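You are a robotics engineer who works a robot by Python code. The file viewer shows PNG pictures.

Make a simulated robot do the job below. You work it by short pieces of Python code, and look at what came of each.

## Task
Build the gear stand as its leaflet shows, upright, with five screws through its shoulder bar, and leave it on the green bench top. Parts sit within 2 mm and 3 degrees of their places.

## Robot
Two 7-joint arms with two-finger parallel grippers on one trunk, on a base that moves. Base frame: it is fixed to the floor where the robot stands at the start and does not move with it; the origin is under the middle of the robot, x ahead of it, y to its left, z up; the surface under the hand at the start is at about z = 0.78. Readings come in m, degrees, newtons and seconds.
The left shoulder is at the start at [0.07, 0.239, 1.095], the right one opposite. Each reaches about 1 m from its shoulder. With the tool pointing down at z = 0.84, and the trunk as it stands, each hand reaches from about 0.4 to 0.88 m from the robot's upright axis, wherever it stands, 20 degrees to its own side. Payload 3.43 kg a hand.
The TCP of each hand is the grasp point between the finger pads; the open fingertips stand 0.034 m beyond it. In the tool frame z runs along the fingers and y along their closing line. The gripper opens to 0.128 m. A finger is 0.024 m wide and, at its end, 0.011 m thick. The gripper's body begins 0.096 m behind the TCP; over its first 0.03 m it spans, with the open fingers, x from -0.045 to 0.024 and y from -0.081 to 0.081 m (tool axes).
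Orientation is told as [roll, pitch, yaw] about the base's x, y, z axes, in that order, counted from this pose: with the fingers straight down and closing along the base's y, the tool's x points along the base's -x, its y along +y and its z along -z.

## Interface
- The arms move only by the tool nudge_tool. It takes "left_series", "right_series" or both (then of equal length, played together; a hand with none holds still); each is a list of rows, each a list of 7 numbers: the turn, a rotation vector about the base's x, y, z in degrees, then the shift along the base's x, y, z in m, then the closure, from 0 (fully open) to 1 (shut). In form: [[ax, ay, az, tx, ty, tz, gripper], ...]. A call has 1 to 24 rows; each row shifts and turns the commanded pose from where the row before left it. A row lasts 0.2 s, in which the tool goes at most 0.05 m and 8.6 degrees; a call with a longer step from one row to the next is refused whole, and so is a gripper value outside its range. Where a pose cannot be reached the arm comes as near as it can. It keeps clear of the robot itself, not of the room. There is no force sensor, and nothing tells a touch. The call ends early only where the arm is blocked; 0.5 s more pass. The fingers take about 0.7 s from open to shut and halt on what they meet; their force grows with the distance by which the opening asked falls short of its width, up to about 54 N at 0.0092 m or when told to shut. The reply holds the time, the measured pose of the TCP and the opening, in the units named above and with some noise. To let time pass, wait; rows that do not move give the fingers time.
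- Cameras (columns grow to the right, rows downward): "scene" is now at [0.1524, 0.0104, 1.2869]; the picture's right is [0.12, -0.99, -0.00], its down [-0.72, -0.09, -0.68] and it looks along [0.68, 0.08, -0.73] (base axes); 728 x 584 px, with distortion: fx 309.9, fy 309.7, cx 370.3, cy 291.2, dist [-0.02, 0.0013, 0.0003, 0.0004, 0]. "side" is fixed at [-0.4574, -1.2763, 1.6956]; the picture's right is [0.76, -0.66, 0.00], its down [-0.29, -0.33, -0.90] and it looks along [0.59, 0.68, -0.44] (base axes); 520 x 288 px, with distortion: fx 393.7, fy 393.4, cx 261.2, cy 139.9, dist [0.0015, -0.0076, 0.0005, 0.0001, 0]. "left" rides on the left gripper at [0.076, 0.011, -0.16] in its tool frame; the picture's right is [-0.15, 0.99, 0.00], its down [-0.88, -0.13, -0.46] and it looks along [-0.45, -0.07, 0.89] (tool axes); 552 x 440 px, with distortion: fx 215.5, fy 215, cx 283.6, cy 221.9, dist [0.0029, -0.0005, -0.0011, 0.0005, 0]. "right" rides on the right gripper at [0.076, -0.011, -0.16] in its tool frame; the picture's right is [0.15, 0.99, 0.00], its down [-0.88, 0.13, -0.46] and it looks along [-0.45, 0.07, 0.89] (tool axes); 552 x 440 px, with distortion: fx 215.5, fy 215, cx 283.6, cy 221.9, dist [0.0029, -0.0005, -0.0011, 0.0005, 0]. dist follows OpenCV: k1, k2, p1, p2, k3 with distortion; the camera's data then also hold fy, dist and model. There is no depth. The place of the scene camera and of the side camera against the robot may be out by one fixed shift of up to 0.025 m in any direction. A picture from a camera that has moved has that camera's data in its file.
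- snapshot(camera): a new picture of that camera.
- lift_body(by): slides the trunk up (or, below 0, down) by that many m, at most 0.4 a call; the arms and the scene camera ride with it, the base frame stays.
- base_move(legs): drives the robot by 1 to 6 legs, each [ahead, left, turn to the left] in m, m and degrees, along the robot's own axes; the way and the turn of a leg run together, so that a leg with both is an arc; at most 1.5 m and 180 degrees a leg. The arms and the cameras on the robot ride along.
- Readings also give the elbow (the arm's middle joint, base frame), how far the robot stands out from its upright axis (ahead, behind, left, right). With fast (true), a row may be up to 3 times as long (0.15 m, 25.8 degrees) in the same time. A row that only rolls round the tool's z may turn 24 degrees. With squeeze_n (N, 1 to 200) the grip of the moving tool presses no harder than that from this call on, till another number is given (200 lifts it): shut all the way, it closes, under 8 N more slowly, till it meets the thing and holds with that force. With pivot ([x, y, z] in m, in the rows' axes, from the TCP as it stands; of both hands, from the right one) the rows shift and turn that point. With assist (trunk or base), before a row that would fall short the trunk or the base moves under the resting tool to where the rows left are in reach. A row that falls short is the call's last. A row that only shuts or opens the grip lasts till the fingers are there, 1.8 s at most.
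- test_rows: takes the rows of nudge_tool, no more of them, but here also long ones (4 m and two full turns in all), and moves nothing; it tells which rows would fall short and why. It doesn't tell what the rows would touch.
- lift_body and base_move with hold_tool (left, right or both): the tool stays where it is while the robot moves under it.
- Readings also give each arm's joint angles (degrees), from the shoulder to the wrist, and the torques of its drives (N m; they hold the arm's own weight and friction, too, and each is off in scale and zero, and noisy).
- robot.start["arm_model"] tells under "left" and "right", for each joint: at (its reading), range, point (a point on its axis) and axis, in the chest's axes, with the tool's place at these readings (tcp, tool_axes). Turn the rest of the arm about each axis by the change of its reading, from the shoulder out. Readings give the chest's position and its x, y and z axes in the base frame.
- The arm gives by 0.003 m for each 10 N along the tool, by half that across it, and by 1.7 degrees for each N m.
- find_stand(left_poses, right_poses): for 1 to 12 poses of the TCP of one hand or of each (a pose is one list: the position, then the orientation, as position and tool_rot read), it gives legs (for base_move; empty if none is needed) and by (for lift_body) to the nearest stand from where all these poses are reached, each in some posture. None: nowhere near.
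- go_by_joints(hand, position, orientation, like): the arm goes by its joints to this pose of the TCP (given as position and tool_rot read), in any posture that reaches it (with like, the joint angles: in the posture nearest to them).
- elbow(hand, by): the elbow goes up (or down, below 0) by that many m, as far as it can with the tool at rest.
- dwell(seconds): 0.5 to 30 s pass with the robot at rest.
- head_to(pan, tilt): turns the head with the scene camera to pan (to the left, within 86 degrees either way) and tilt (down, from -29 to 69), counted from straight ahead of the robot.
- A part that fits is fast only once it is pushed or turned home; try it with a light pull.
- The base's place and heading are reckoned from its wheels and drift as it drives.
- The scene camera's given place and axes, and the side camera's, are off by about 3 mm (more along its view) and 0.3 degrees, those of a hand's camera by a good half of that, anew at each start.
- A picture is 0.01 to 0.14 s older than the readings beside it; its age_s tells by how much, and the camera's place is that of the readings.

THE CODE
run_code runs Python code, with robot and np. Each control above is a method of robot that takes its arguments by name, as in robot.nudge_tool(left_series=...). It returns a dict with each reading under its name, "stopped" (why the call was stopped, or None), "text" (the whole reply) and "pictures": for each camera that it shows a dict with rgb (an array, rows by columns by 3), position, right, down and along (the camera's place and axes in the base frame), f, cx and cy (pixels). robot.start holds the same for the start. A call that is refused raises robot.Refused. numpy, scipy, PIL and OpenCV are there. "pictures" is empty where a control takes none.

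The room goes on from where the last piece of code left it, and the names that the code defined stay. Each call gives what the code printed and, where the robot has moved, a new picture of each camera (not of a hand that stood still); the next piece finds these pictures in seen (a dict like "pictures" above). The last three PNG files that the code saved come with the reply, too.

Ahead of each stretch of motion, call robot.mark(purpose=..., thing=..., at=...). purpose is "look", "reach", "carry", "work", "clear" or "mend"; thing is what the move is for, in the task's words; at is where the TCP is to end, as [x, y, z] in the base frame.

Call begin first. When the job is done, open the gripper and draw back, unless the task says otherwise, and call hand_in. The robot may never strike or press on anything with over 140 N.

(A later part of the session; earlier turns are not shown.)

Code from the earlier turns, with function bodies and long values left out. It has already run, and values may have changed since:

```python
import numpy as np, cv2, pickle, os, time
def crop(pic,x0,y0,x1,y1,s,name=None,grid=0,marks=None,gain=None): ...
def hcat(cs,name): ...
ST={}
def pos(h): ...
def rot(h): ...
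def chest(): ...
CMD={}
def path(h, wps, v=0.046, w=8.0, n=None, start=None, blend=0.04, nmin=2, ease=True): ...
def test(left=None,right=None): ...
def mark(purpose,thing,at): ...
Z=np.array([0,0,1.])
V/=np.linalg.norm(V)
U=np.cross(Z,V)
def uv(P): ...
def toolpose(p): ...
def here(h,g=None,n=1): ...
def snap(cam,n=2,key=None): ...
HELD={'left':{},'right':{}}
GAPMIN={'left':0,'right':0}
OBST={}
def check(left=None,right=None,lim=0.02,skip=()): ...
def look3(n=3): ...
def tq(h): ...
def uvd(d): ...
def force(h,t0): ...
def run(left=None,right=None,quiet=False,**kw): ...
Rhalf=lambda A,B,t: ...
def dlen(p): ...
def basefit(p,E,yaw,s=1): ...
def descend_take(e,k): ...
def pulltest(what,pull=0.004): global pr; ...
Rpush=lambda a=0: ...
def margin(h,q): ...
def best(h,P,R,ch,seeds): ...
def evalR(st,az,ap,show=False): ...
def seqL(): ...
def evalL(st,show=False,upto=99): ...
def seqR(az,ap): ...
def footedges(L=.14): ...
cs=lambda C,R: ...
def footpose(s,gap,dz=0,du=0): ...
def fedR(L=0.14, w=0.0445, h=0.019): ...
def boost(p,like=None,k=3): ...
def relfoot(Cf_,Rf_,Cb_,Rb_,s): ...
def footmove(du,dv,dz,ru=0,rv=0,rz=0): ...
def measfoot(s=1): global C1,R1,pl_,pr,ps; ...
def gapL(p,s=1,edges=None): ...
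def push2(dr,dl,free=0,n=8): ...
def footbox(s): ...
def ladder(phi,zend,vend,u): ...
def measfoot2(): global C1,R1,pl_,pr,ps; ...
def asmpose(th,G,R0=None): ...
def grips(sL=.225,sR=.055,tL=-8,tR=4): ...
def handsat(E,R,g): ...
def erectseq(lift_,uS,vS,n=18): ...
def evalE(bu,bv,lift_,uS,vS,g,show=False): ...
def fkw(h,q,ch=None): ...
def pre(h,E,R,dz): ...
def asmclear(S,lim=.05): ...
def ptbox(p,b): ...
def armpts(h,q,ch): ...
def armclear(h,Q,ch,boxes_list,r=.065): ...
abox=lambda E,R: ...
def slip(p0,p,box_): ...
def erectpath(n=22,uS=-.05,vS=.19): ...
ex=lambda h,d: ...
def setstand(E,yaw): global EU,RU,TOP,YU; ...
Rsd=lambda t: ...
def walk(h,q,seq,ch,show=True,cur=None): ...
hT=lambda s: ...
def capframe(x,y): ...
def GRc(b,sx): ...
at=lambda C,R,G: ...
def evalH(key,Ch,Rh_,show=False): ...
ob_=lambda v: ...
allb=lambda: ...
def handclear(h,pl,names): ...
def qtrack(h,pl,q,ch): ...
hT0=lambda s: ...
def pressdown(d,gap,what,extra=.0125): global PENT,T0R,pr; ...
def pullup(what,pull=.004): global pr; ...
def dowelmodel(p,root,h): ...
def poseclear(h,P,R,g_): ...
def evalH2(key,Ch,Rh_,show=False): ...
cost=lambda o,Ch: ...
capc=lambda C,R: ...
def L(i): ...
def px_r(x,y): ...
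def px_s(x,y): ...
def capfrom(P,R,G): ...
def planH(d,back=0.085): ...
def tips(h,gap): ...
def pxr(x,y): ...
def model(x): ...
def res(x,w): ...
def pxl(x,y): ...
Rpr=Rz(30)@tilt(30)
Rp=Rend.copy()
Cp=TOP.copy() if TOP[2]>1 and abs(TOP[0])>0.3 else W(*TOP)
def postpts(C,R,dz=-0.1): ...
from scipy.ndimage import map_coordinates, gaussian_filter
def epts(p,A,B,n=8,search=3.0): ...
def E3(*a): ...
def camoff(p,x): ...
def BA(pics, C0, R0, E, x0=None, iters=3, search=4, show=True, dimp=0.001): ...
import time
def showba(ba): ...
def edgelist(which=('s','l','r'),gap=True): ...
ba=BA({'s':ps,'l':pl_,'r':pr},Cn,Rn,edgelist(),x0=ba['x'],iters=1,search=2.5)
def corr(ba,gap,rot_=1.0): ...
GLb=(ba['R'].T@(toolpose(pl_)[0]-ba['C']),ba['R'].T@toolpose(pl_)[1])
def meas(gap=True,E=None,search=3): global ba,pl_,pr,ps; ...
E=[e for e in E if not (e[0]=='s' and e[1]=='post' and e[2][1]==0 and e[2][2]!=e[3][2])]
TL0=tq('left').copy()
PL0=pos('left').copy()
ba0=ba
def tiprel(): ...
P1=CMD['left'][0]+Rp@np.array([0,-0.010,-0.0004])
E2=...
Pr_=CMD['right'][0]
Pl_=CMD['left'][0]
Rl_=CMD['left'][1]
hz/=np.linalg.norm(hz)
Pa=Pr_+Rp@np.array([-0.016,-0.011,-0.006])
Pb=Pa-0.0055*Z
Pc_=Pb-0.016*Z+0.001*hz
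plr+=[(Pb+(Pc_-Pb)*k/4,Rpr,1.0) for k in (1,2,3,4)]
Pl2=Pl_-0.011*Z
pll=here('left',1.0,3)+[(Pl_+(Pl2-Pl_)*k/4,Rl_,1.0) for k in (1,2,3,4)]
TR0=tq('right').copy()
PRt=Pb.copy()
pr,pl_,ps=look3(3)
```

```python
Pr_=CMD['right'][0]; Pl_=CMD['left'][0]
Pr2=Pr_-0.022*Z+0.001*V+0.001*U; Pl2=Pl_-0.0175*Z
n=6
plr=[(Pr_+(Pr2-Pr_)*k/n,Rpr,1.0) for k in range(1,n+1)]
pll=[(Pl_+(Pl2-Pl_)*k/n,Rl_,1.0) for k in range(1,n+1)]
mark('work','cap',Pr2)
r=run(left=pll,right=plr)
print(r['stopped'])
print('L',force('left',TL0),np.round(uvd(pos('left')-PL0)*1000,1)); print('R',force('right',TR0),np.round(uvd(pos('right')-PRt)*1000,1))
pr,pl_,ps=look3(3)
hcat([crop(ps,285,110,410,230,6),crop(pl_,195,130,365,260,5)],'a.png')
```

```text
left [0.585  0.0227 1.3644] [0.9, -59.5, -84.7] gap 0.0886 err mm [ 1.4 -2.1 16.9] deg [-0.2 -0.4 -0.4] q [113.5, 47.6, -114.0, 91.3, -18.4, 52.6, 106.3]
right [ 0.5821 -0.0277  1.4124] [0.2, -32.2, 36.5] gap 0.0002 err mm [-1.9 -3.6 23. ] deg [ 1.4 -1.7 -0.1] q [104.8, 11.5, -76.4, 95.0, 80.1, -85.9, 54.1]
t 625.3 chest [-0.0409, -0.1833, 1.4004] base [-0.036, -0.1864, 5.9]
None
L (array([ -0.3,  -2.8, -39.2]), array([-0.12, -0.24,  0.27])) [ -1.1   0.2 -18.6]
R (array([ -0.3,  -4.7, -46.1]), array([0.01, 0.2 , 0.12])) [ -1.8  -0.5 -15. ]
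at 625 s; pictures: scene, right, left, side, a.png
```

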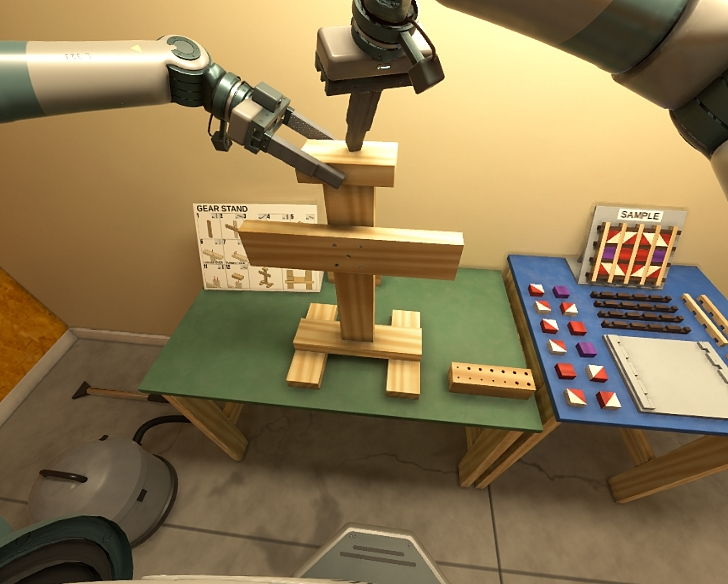

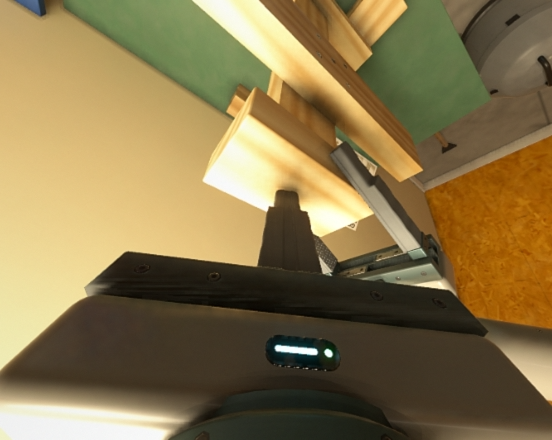

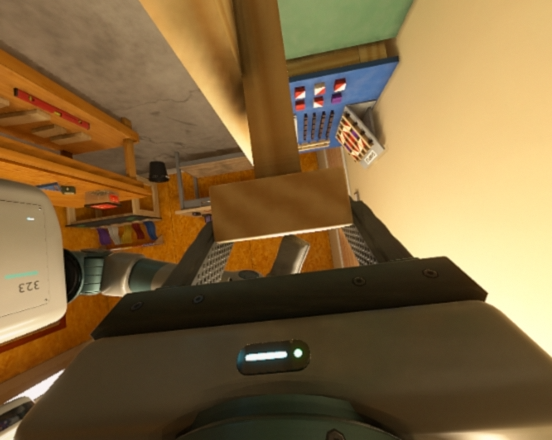

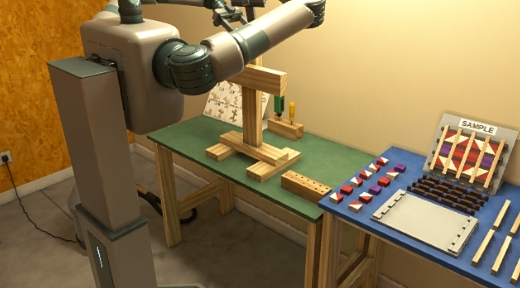

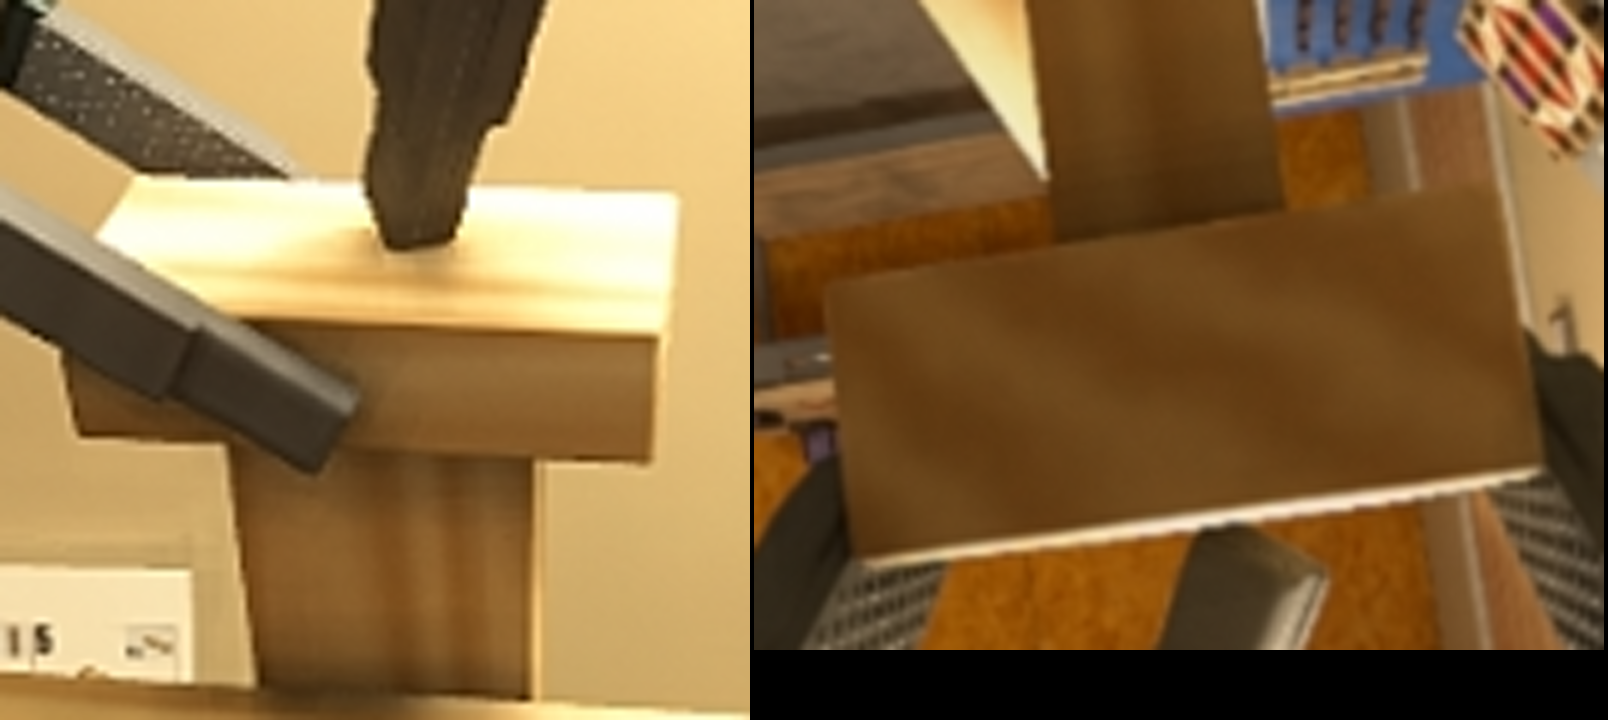

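```python
E3l=[e for e in E2 if not (e[0]=='l' and e[1]=='post' and (e[2][1]==0 or e[2][1]==-0.003))]
E3l=[(('l','post',E3(-1,-0.022,1),E3(-1,-0.09,1),10) if (e[0]=='l' and e[1]=='post' and e[2][1]==-0.006) else e) for e in E3l]
E3l=[(('s','post',e[2]*[1,0,1]+[0,-0.025,0],e[3],10) if (e[0]=='s' and e[1]=='post') else e) for e in E3l]
E3l+=[('l','post',E3(-1,-0.016,-1),E3(-1,-0.024,-1),3)]
ba1=ba
meas(E=E3l,search=3.5)
def capsh(b): return b['v'][1]-b['x'][37]*1000
print('x37',ba0['x'][37],ba['x'][37],'gap est',capsh(ba)-capsh(ba0)+ba0['v'][1], 'prev',capsh(ba1)-capsh(ba0)+ba0['v'][1])
showba(ba)
```

```text
cap underside vs post top [right,up,front] mm [ 0.05 -2.7  -0.17] turn deg [ 0.41 -0.1   0.35] sd [0.24 2.92 0.23 0.15 0.13 0.19]
dims [-0.2 -0.7 -1.7  0.8 -0.2] bias [0.25 0.37 0.18] cams [[-0.3, -0.9, 2.0], [-0.2, 1.3, -2.2], [0.8, -0.4, 0.0]] post [-1.   2.3  3. ] 0.04
[('sc', 6, 0.07), ('sc', 8, -0.15), ('sc', 5, 0.21), ('sc', 4, 0.07), ('sc', 6, 0.18), ('sc', 5, 0.18), ('sc', 6, 0.27), ('sc', 3, 0.26), ('sp', 10, -0.12), ('sp', 10, 0.0), ('ss', 12, 0.11), ('ss', 6, 0.0), ('ss', 5, 0.0), ('ss', 6, -0.12), ('lc', 5, 0.23), ('lc', 6, 0.45), ('lc', 8, 0.53), ('lc', 7, 0.12), ('lc', 7, -0.03), ('lp', 10, 0.11), ('lp', 8, -0.03), ('rc', 9, 0.09), ('rc', 7, -0.11), ('rc', 3, 0.1), ('rc', 3, -0.32), ('rc', 5, 0.05), ('rc', 5, 0.11), ('rc', 3, -0.08), ('rc', 4, -0.05), ('rc', 5, -0.17), ('rp', 4, 0.16), ('rp', 5, -0.23), ('rp', 5, 0.26), ('rs', 12, 0.09), ('rs', 4, 0.02), ('rs', 6, 0.02), ('rs', 6, -0.12), ('lp', 3, -0.04)]
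x37 0.0032395432259673127 0.00014900641383027729 gap est 0.38665819594089257 prev 13.288754137909184
at 625 s; pictures: a.png, b.png, c.png
```

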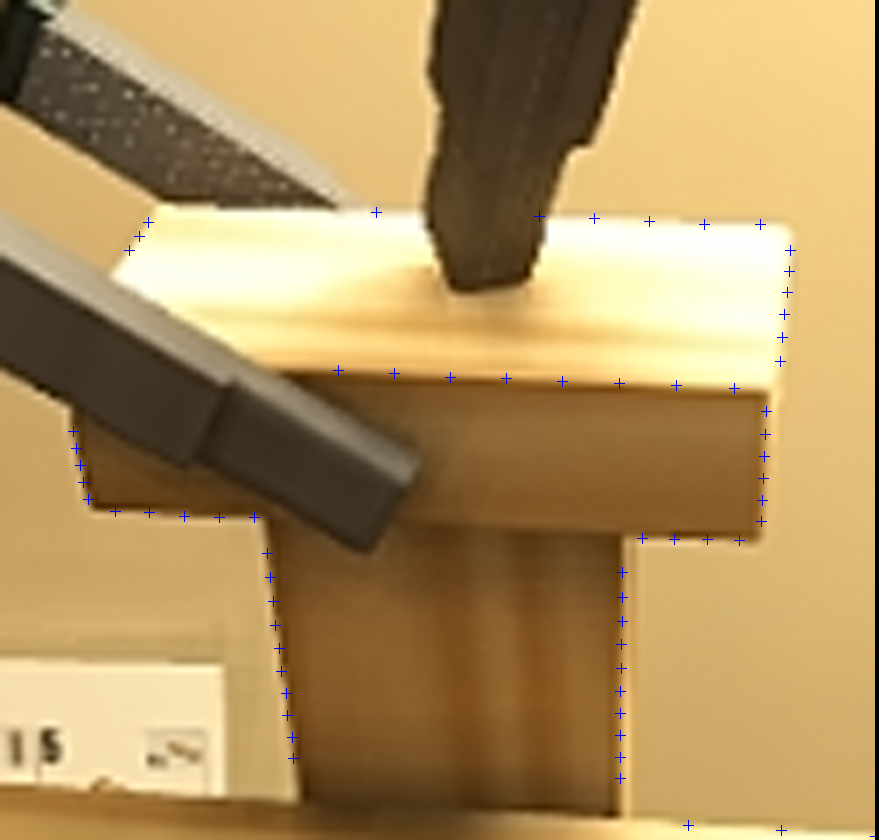

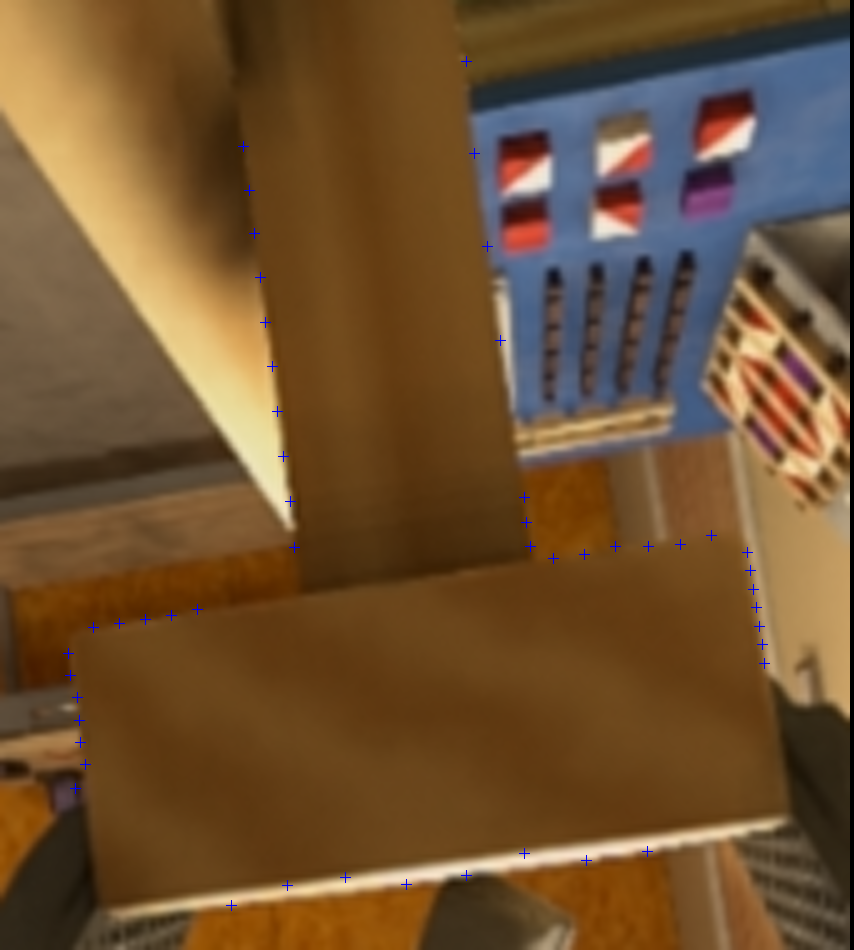

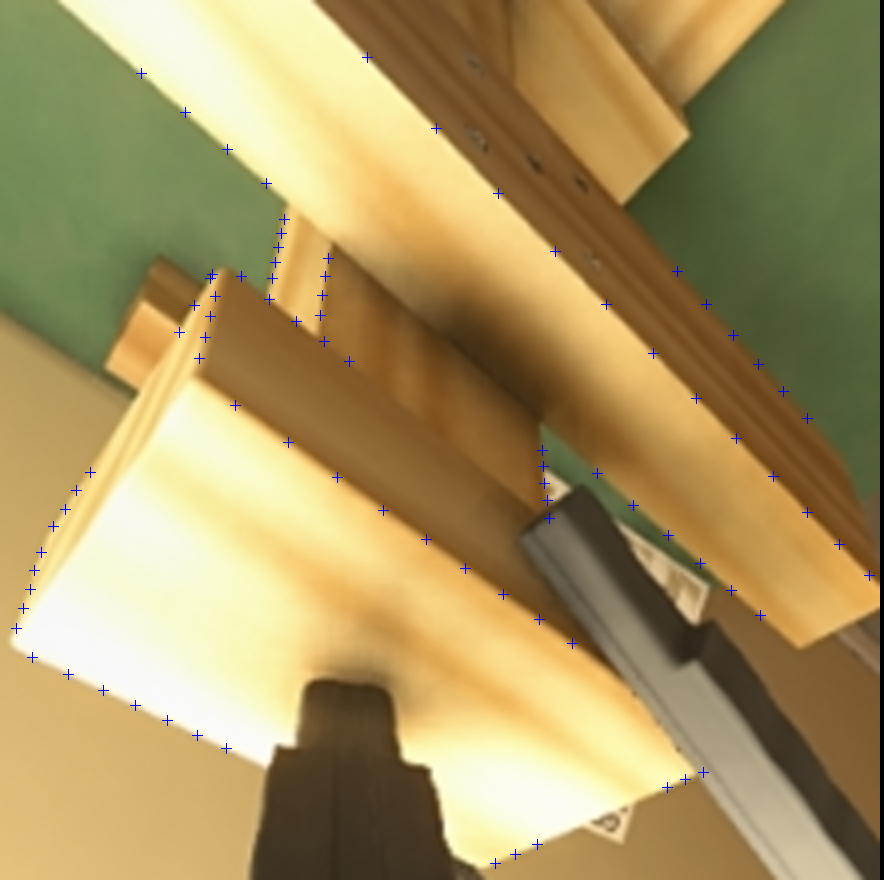

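```python
def avgpose(n=6):
    a=[toolpose(snap('left',1))[0] for _ in range(n)]; b=[toolpose(snap('right',1))[0] for _ in range(n)]
    return np.mean(a,0),np.mean(b,0)
def capedge(p):
    o=[]
    for a,b in (((215,185),(245,180)),((310,171),(338,167))):
        ys=[]
        for t in np.linspace(0,1,8):
            x=a[0]+(b[0]-a[0])*t; y=a[1]+(b[1]-a[1])*t
            ss=np.arange(-5,5.01,0.1); pf=np.stack([map_coordinates(p['rgb'][:,:,k].astype(float),[y+ss,np.full_like(ss,x)],order=1) for k in range(3)],1)
            g=gaussian_filter(np.linalg.norm(pf[10:]-pf[:-10],axis=1),3); ys.append(y+(ss[10:]+ss[:-10])[np.argmax(g)]/2)
        o.append(np.median(ys))
    return np.round(o,2)
a0,b0=avgpose(); pA=(pr,pl_,ps)
Pl_=CMD['left'][0]; Pl3=Pl_-0.0035*Z
r=run(left=[(Pl_-0.0018*Z,Rl_,1.0),(Pl3,Rl_,1.0)])
print(r['stopped'])
a1,b1=avgpose()
print('L',force('left',TL0),np.round(uvd(a1-a0)*1000,2)); print('R',force('right',TR0),np.round(uvd(b1-b0)*1000,2))
pr,pl_,ps=look3(5)
import cv2
def shift(pa,pb,bx):
    A=pa['rgb'][bx[1]:bx[3],bx[0]:bx[2]].astype(np.float32).mean(2); B=pb['rgb'][bx[1]:bx[3],bx[0]:bx[2]].astype(np.float32).mean(2)
    w=np.eye(2,3,dtype=np.float32)
    try: cv2.findTransformECC(A,B,w,cv2.MOTION_TRANSLATION,(3,100,1e-6),None,1)
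    except Exception as e: return None
    return np.round(w[:,2],2)
print('cap in left cam',shift(pA[1],pl_,(215,222,345,245)))
print('scene cap',shift(pA[2],ps,(372,135,405,195)),'scene shoulder',shift(pA[2],ps,(315,218,470,285)))
```

```text
left [0.5851 0.0227 1.364 ] [0.8, -59.7, -84.5] gap 0.0887 err mm [ 1.5 -2.1 20. ] deg [-0.4 -0.4 -0.3] q [113.1, 47.5, -113.8, 91.0, -18.1, 52.8, 106.1]
right [ 0.5821 -0.0277  1.4124] [0.2, -32.3, 36.5] gap 0.0002 err mm [-1.9 -3.6 23. ] deg [ 1.5 -1.7 -0.1] q [104.8, 11.5, -76.4, 94.9, 80.1, -85.8, 54.0]
t 626.0 chest [-0.0412, -0.1855, 1.4002] base [-0.036, -0.1864, 5.9]
None
L (array([ -0.6,  -2. , -45.3]), array([-0.37, -0.37,  0.19])) [-0.3  -1.03 -1.19]
R (array([  0.5,  -4.5, -46.5]), array([-0.01,  0.03,  0.05])) [-0.05  0.09 -0.05]
cap in left cam [-0.08  0.34]
scene cap [ 0.03 -0.2 ] scene shoulder [ 0.06 -0.24]
at 626 s; pictures: scene, side
```

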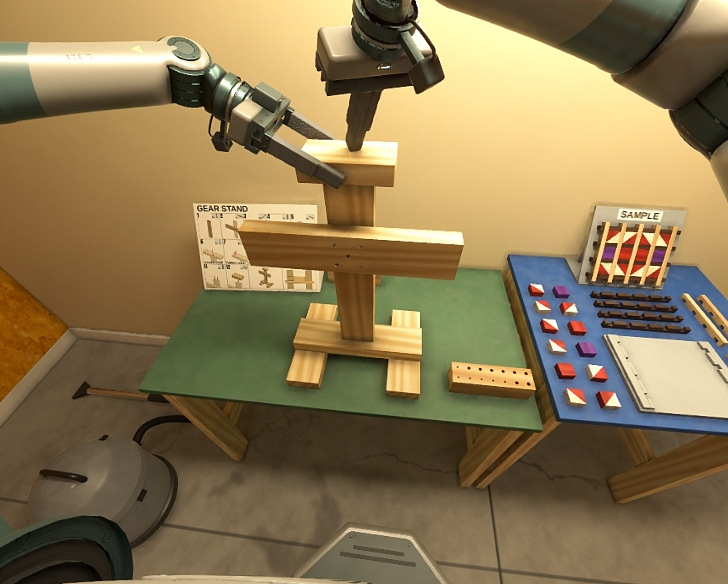

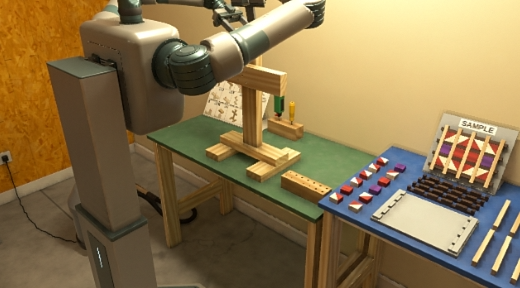

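```python
Pl_=CMD['left'][0]; Pr_=CMD['right'][0]
Pm,Rm=pos('left'),rot('left')
Pfree=Pm-np.array([0.0015,-0.0009,-0.003])
Ppull=Pfree+0.006*Z
pll=[(Pl_+(Pfree-Pl_)*k/4,Rhalf(Rl_,Rm,k/4),1.0) for k in range(1,5)]+[(Pfree+0.003*Z,Rm,1.0),(Ppull,Rm,1.0)]
Pr3=Pr_+0.024*Z-0.002*hz
plr=[(Pr_+(Pr3-Pr_)*k/4,Rpr,1.0) for k in range(1,5)]+[(Pr3+0.012*Z,Rpr,1.0),(Pr3+0.03*Z,Rpr,1.0)]
pB=(pr,pl_,ps)
mark('work','cap',Ppull)
r=run(left=pll,right=plr)
print(r['stopped'])
print('L',force('left',TL0),np.round(uvd(pos('left')-PL0)*1000,1))
pr,pl_,ps=look3(5)
print('cap in left cam',shift(pB[1],pl_,(215,222,345,245)))
print('scene cap',shift(pB[2],ps,(372,155,405,195)),'scene shoulder',shift(pB[2],ps,(315,218,470,285)),'base',shift(pB[2],ps,(285,300,425,400)))
meas(E=E3l,search=3.5); print('gap est',capsh(ba)-capsh(ba0)+ba0['v'][1])
```

```text
left [0.5849 0.0221 1.3648] [0.2, -59.8, -84.1] gap 0.0886 err mm [ 1.3 -1.5 -8.2] deg [-0.1  0.3 -0.1] q [114.3, 48.0, -113.9, 93.0, -18.8, 51.8, 107.5]
right [ 0.5838 -0.027   1.4419] [0.3, -30.0, 36.6] gap 0.0002 err mm [ 1.4 -1.7 -1.5] deg [0.2 0.2 0.1] q [107.6, 10.6, -74.2, 91.8, 84.2, -89.3, 52.1]
t 628.6 chest [-0.0295, -0.1798, 1.3998] base [-0.036, -0.1864, 5.9]
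None
L (array([-3.7,  0.9, 18.3]), array([-0.05, -0.13, -0.07])) [ -1.7   0.  -18.2]
cap in left cam [0.03 0.22]
scene cap [ 2.06 -1.03] scene shoulder [0.84 0.3 ] base [0.5  0.96]
cap underside vs post top [right,up,front] mm [ 0.29 -2.59 -0.16] turn deg [ 0.21 -0.04  0.25] sd [0.25 2.92 0.21 0.15 0.13 0.2 ]
dims [-0.8 -0.8 -1.6  0.2 -0.3] bias [0.19 0.18 0.25] cams [[-1.2, -0.5, 0.3], [-0.2, 1.2, -0.9], [1.4, -0.7, 0.4]] post [-0.2  2.1  1.4] -0.1
[('sc', 8, 0.0), ('sc', 8, -0.08), ('sc', 5, 0.09), ('sc', 4, 0.15), ('sc', 6, 0.04), ('sc', 5, 0.07), ('sc', 6, 0.13), ('sc', 3, 0.19), ('sp', 10, 0.02), ('sp', 10, 0.0), ('ss', 12, 0.07), ('ss', 6, -0.07), ('ss', 5, -0.01), ('ss', 6, -0.0), ('lc', 5, 0.02), ('lc', 6, 0.34), ('lc', 7, 0.29), ('lc', 7, 0.17), ('lc', 7, -0.03), ('lp', 10, -0.12), ('lp', 8, 0.05), ('rc', 9, 0.0), ('rc', 7, -0.09), ('rc', 2, 0.11), ('rc', 3, -0.24), ('rc', 5, 0.14), ('rc', 5, 0.1), ('rc', 3, -0.09), ('rc', 4, -0.02), ('rc', 5, -0.03), ('rp', 3, 0.3), ('rp', 3, -0.39), ('rp', 5, 0.01), ('rs', 12, 0.09), ('rs', 4, 0.07), ('rs', 6, 0.05), ('rs', 6, -0.21), ('lp', 3, -0.12)]
gap est 0.44271618409127456
at 629 s; pictures: scene, right, side
```

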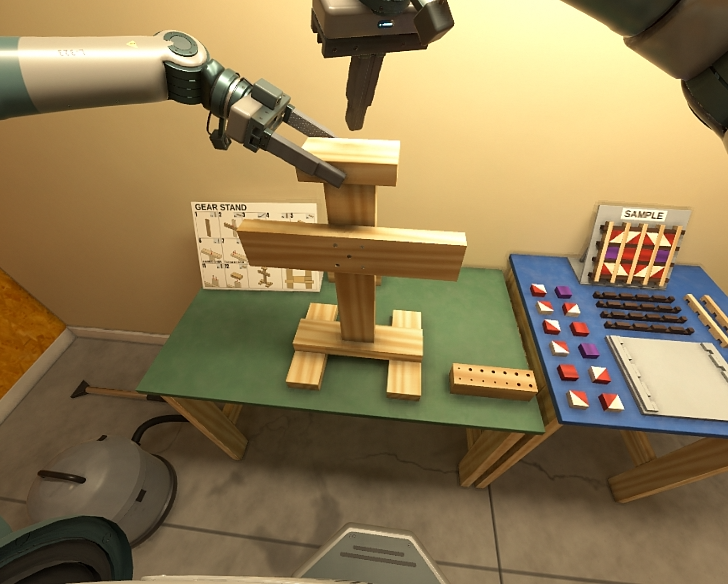

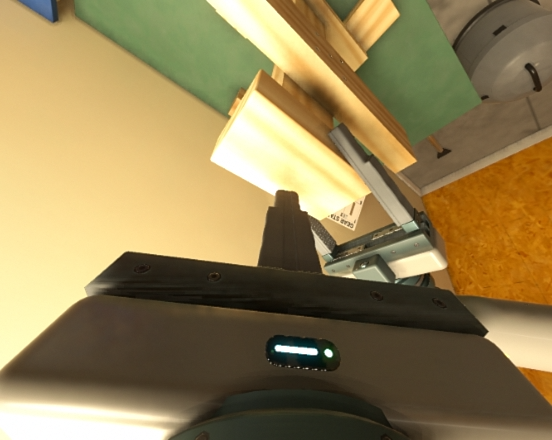

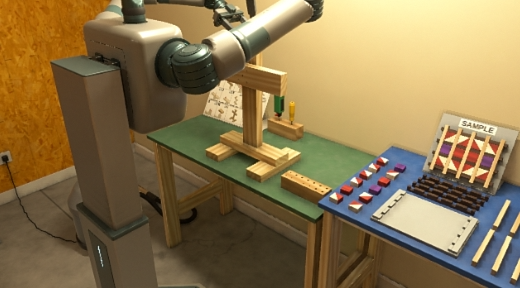

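```python
HELD['left']={}; GAPMIN['left']=0
OBST['cap']=(Cp+0.019*Z,Rp,np.array([0.08,0.019,0.0445]))
Pl_,Rl_=CMD['left']; Pr_=CMD['right'][0]
Pf=Pl_-0.0055*Z
l1=[(Pf,Rl_,1.0),(Pf,Rl_,0.0)]
PlE=Pf-0.15*Rl_[:,2]+0.07*U-0.10*V
l2=path('left',[(Pf-0.11*Rl_[:,2],Rl_,0.0),(PlE,Rl_,0.0)],start=l1[-1])
PrE=Pr_+0.07*Z-0.17*U-0.10*V
r2=path('right',[(Pr_+0.04*Z-0.02*U,Rpr,0.7),(PrE,Rpr,0.0)],n=len(l2))
pll=l1+l2; plr=here('right',1.0,2)+r2
print(len(pll),uv(PlE),uv(PrE))
check(left=pll,right=plr,lim=0.05,frm=2)
ch=chest(); qR=np.array(ST['right_joint angles']); qL=np.array(ST['left_joint angles'])
QR,e1=qtrack('right',plr,qR,ch); QL,e2=qtrack('left',pll,qL,ch)
print(np.round(QR[-1]),e1,np.round(QL[-1]),e2)
armclear('right',QR,ch,[allb()]*len(QR)); armclear('left',QL,ch,[allb()]*len(QL))
t=test(left=pll,right=plr)
```

```text
10 [0.184  0.0868 1.4432] [-0.234   0.0794  1.5134]
rows 10 near: l.tip+1/cap 15@4, l.fin+1/cap 17@2, l.tip-1/cap 21@2, l.fin-1/cap 22@2, r.tip+1/cap 36@2, r.tip-1/cap 36@2, l.tip+1/post 42@4, l.fin+1/post 43@2, l.tip-1/post 47@2, l.fin-1/post 47@2
[113.  32. -65. 112.  99. -98.  54.] 7.79249549474405e-05 [ 128.   70. -115.   94.  -22.   77.  110.] 0.0001225014698103389
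right []
left []
every row is in reach
at 629 s; pictures: scene, side
```

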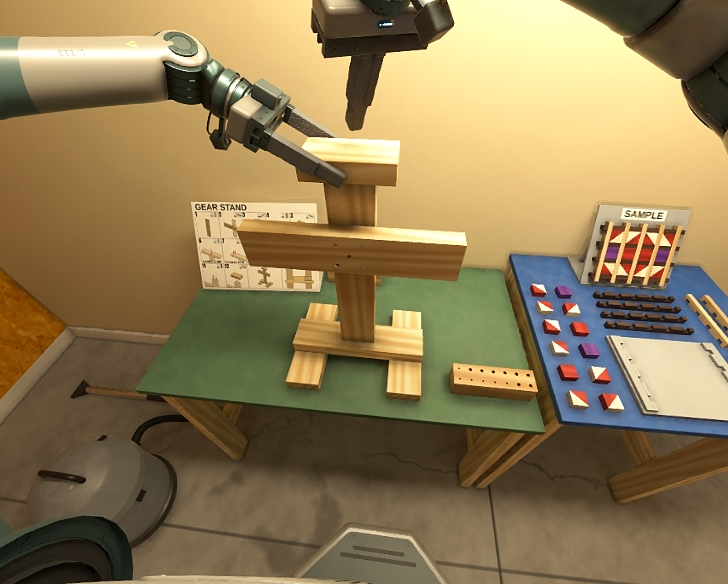

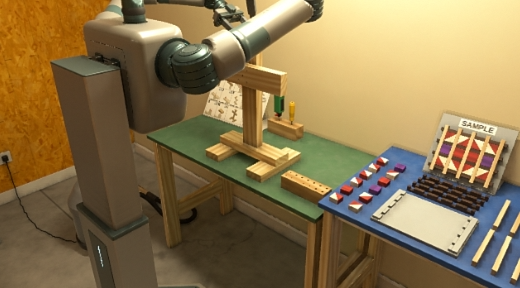

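```python
mark('clear','gear stand',PlE)
r=run(left=pll,right=plr)
pr,pl_,ps=look3(6); pside=snap('side',6)
hcat([crop(ps,180,120,560,440,4)],'a.png')
hcat([crop(pside,190,0,350,200,6)],'b.png')
hcat([crop(pl_,0,0,552,300,2),],'c.png')
```

```text
left [0.4641 0.2097 1.4404] [0.7, -59.9, -84.5] gap 0.1277 err mm [ 2.5 -0.5 -2.8] deg [-0.2  0.  -0.1] q [126.9, 70.6, -113.7, 93.5, -22.4, 76.8, 110.2]
right [ 0.5035 -0.2053  1.5129] [0.0, -30.0, 36.9] gap 0.128 err mm [ 0.6  0.5 -0.5] deg [ 0.  -0.   0.2] q [112.9, 31.9, -65.1, 111.8, 98.4, -97.7, 53.7]
t 632.0 chest [-0.0328, -0.182, 1.403] base [-0.036, -0.1864, 5.9]
at 632 s; pictures: scene, right, left, side, a.png, b.png, c.png
```

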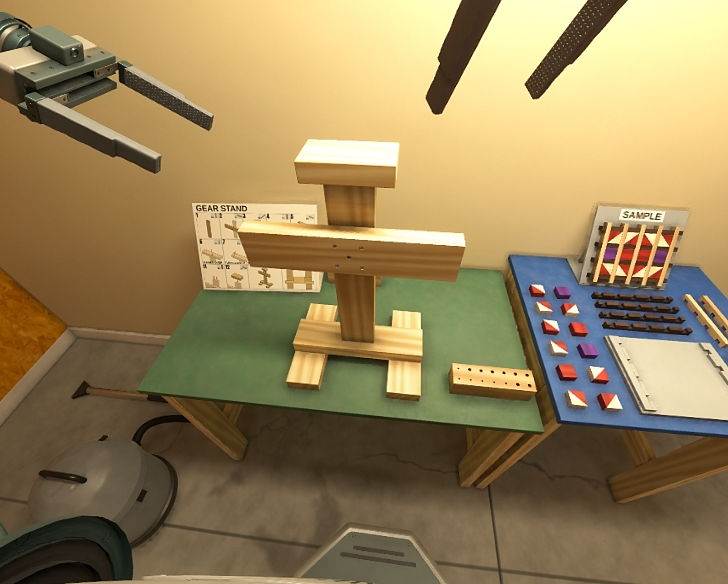

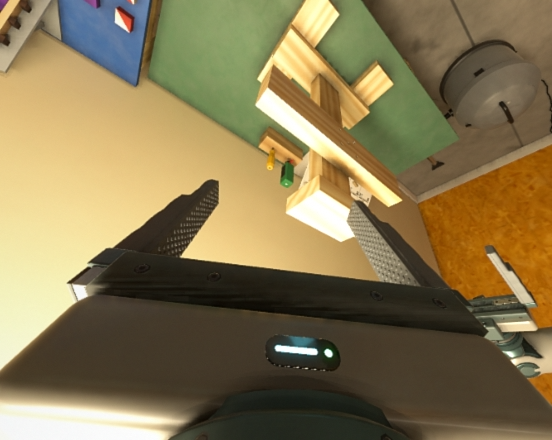

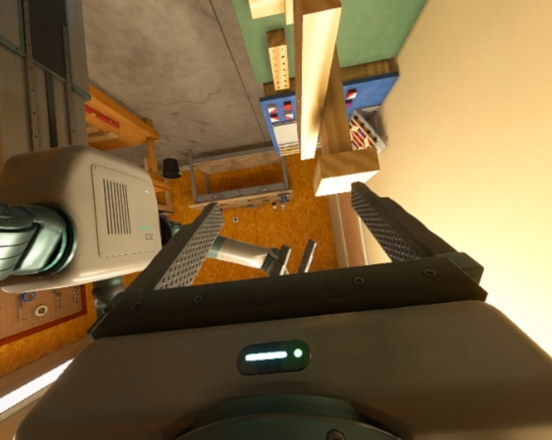

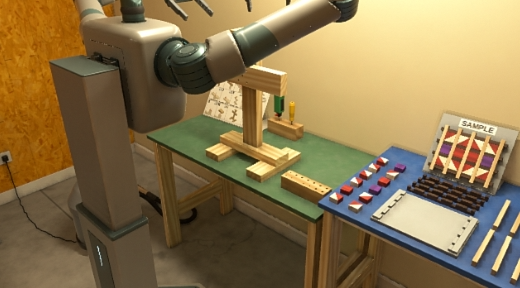

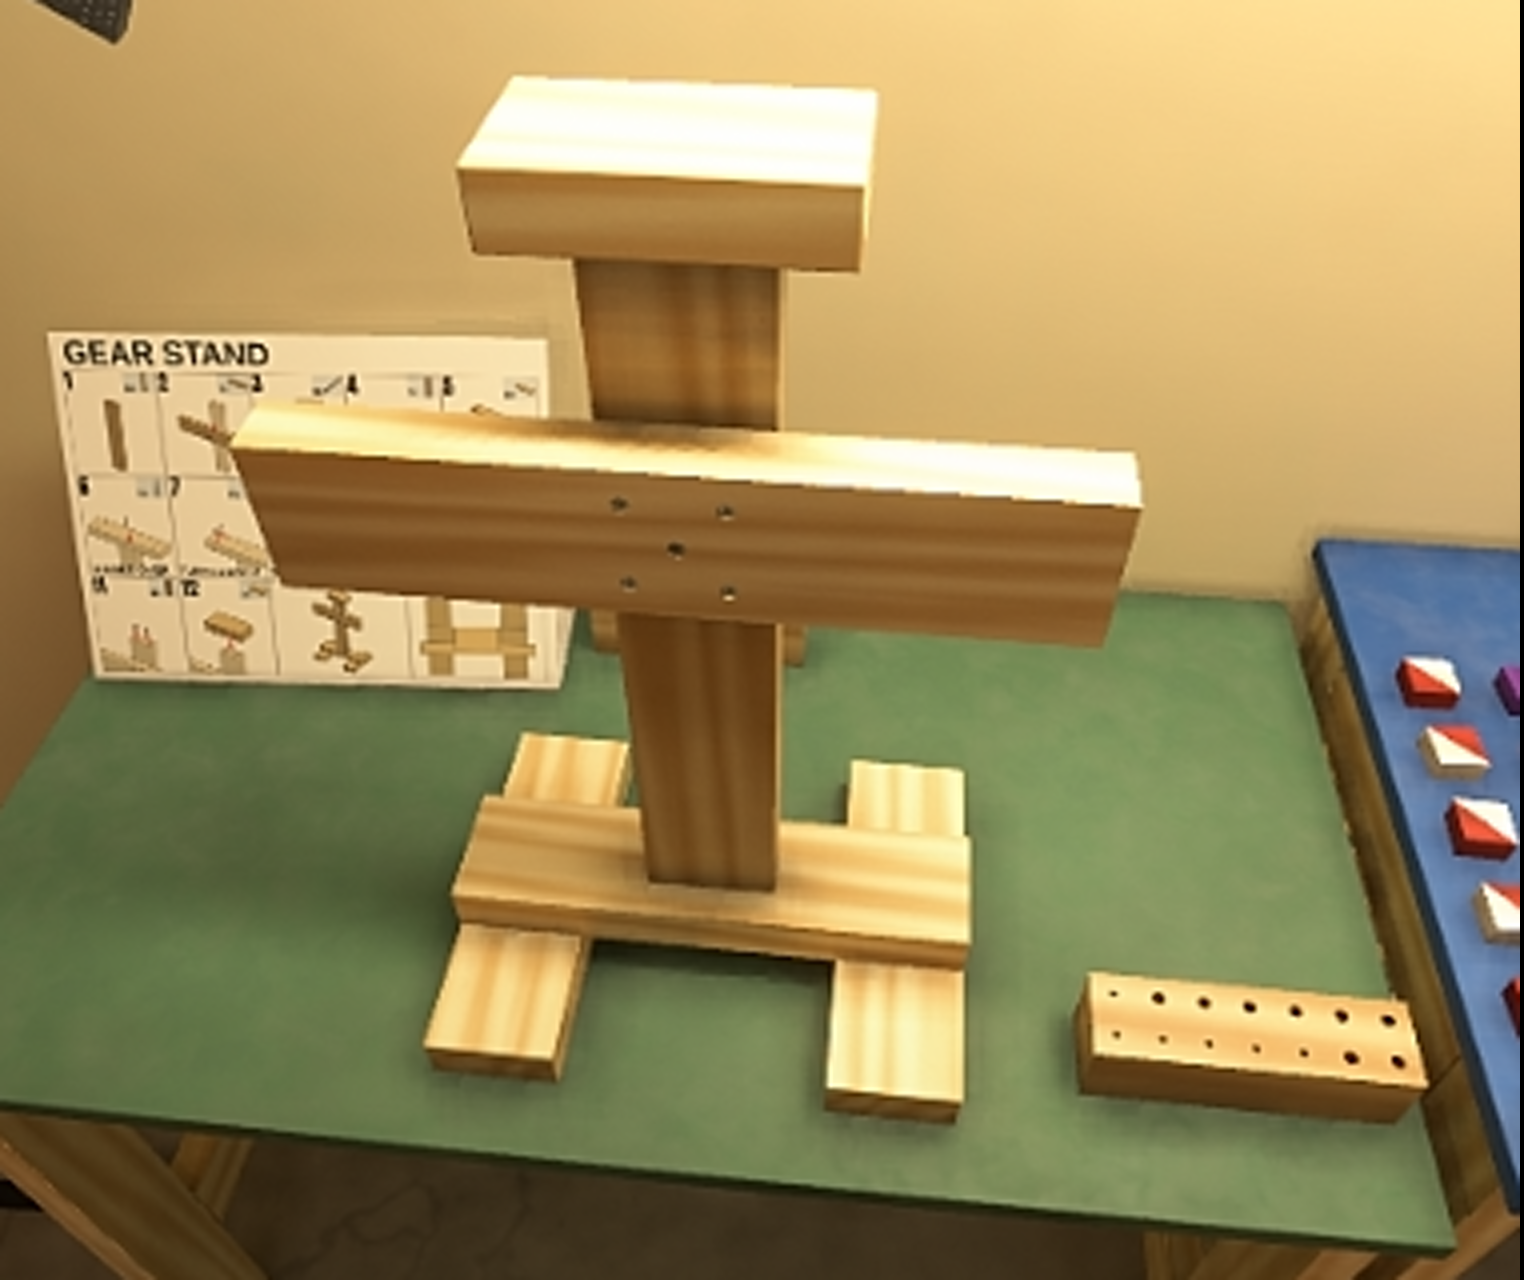

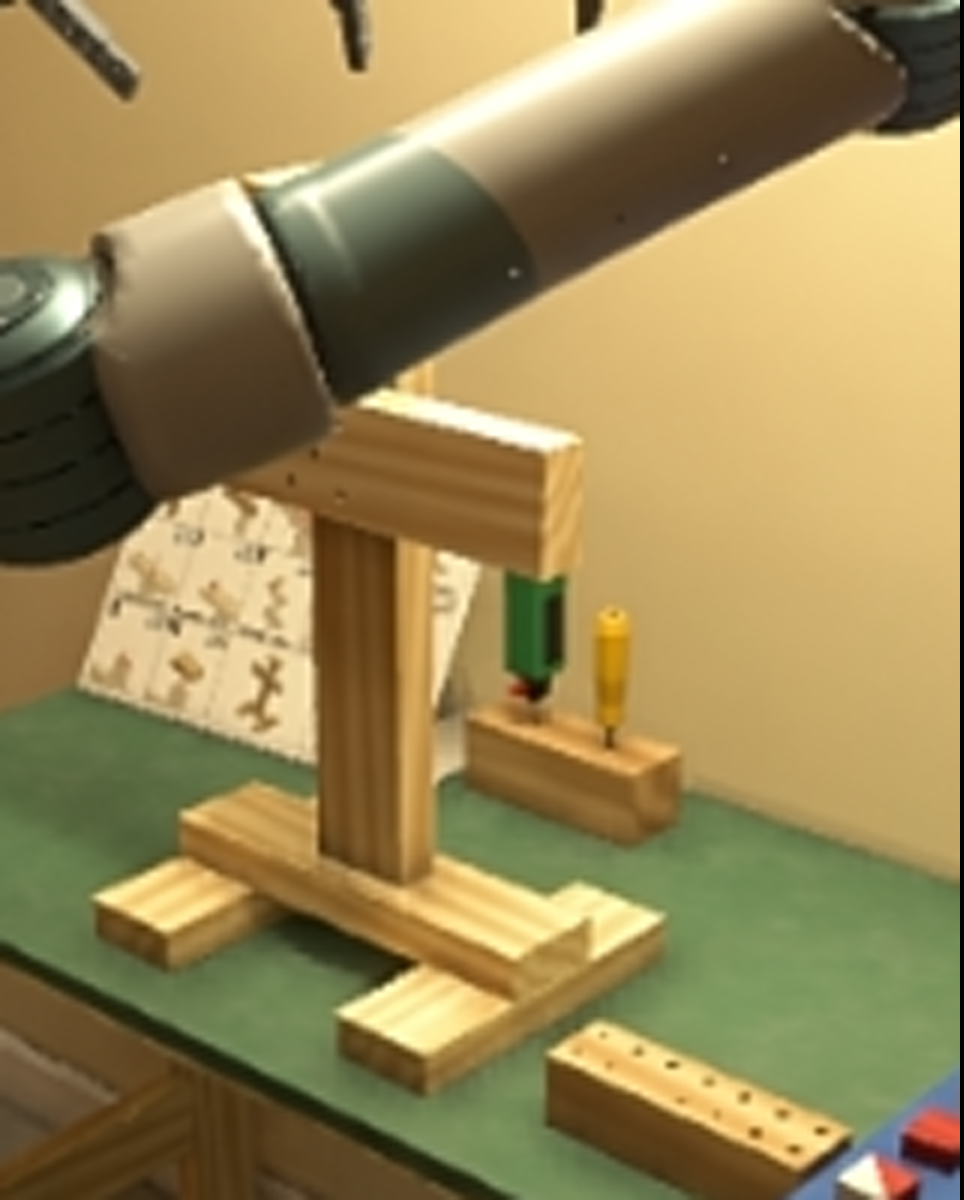

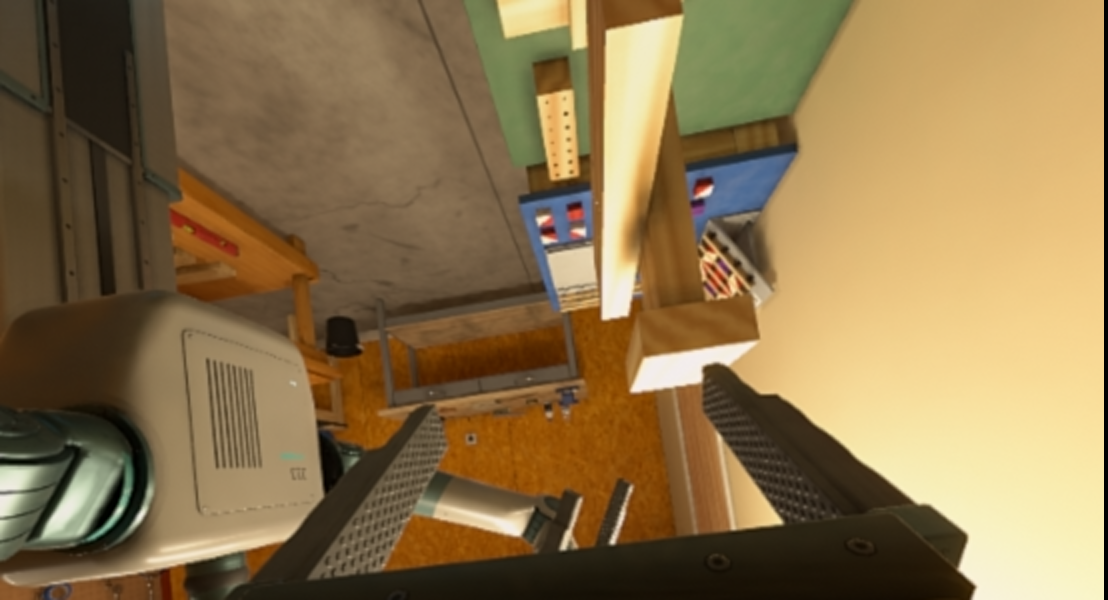

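```python
p0=robot.start['pictures']['side']
hcat([crop(p0,170,50,370,220,4),crop(pside,170,50,370,220,4)],'a.png')
hcat([crop(p0,0,0,520,288,2),crop(pside,0,0,520,288,2)],'b.png')
hcat([crop(ps,320,232,380,282,14),crop(pl_,280,80,330,130,14)],'c.png')
```

```text
at 632 s; pictures: a.png, c.png
```

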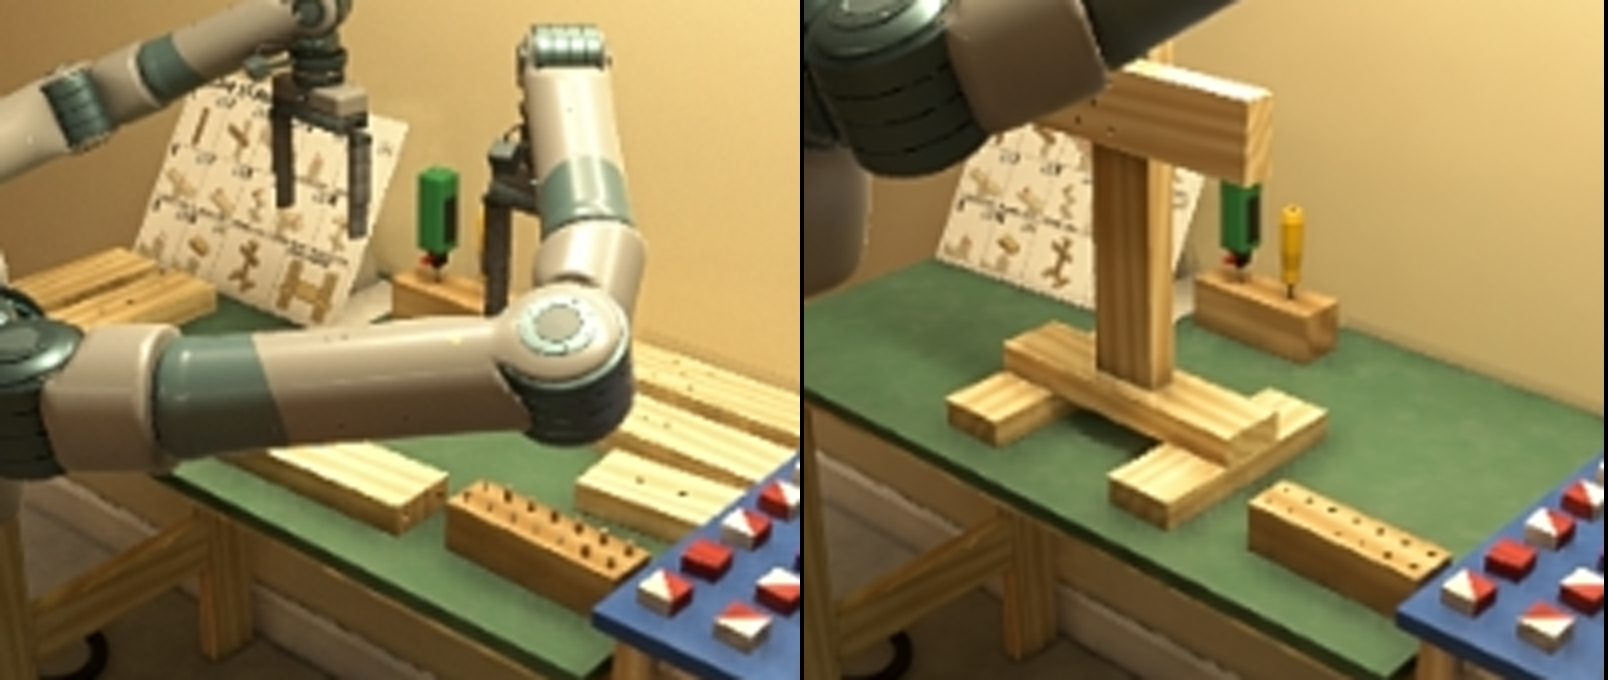

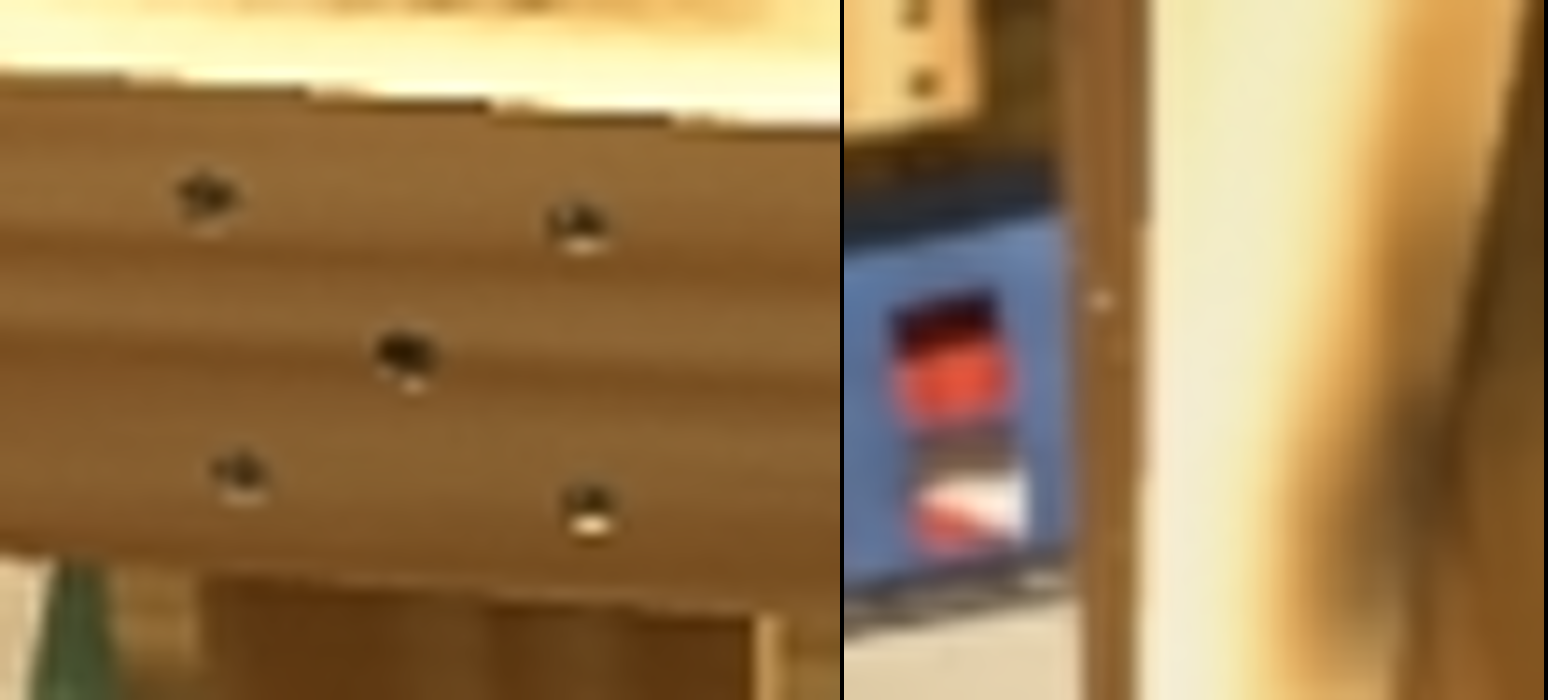

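Request:
hand_in()

```text
Handed in.
```

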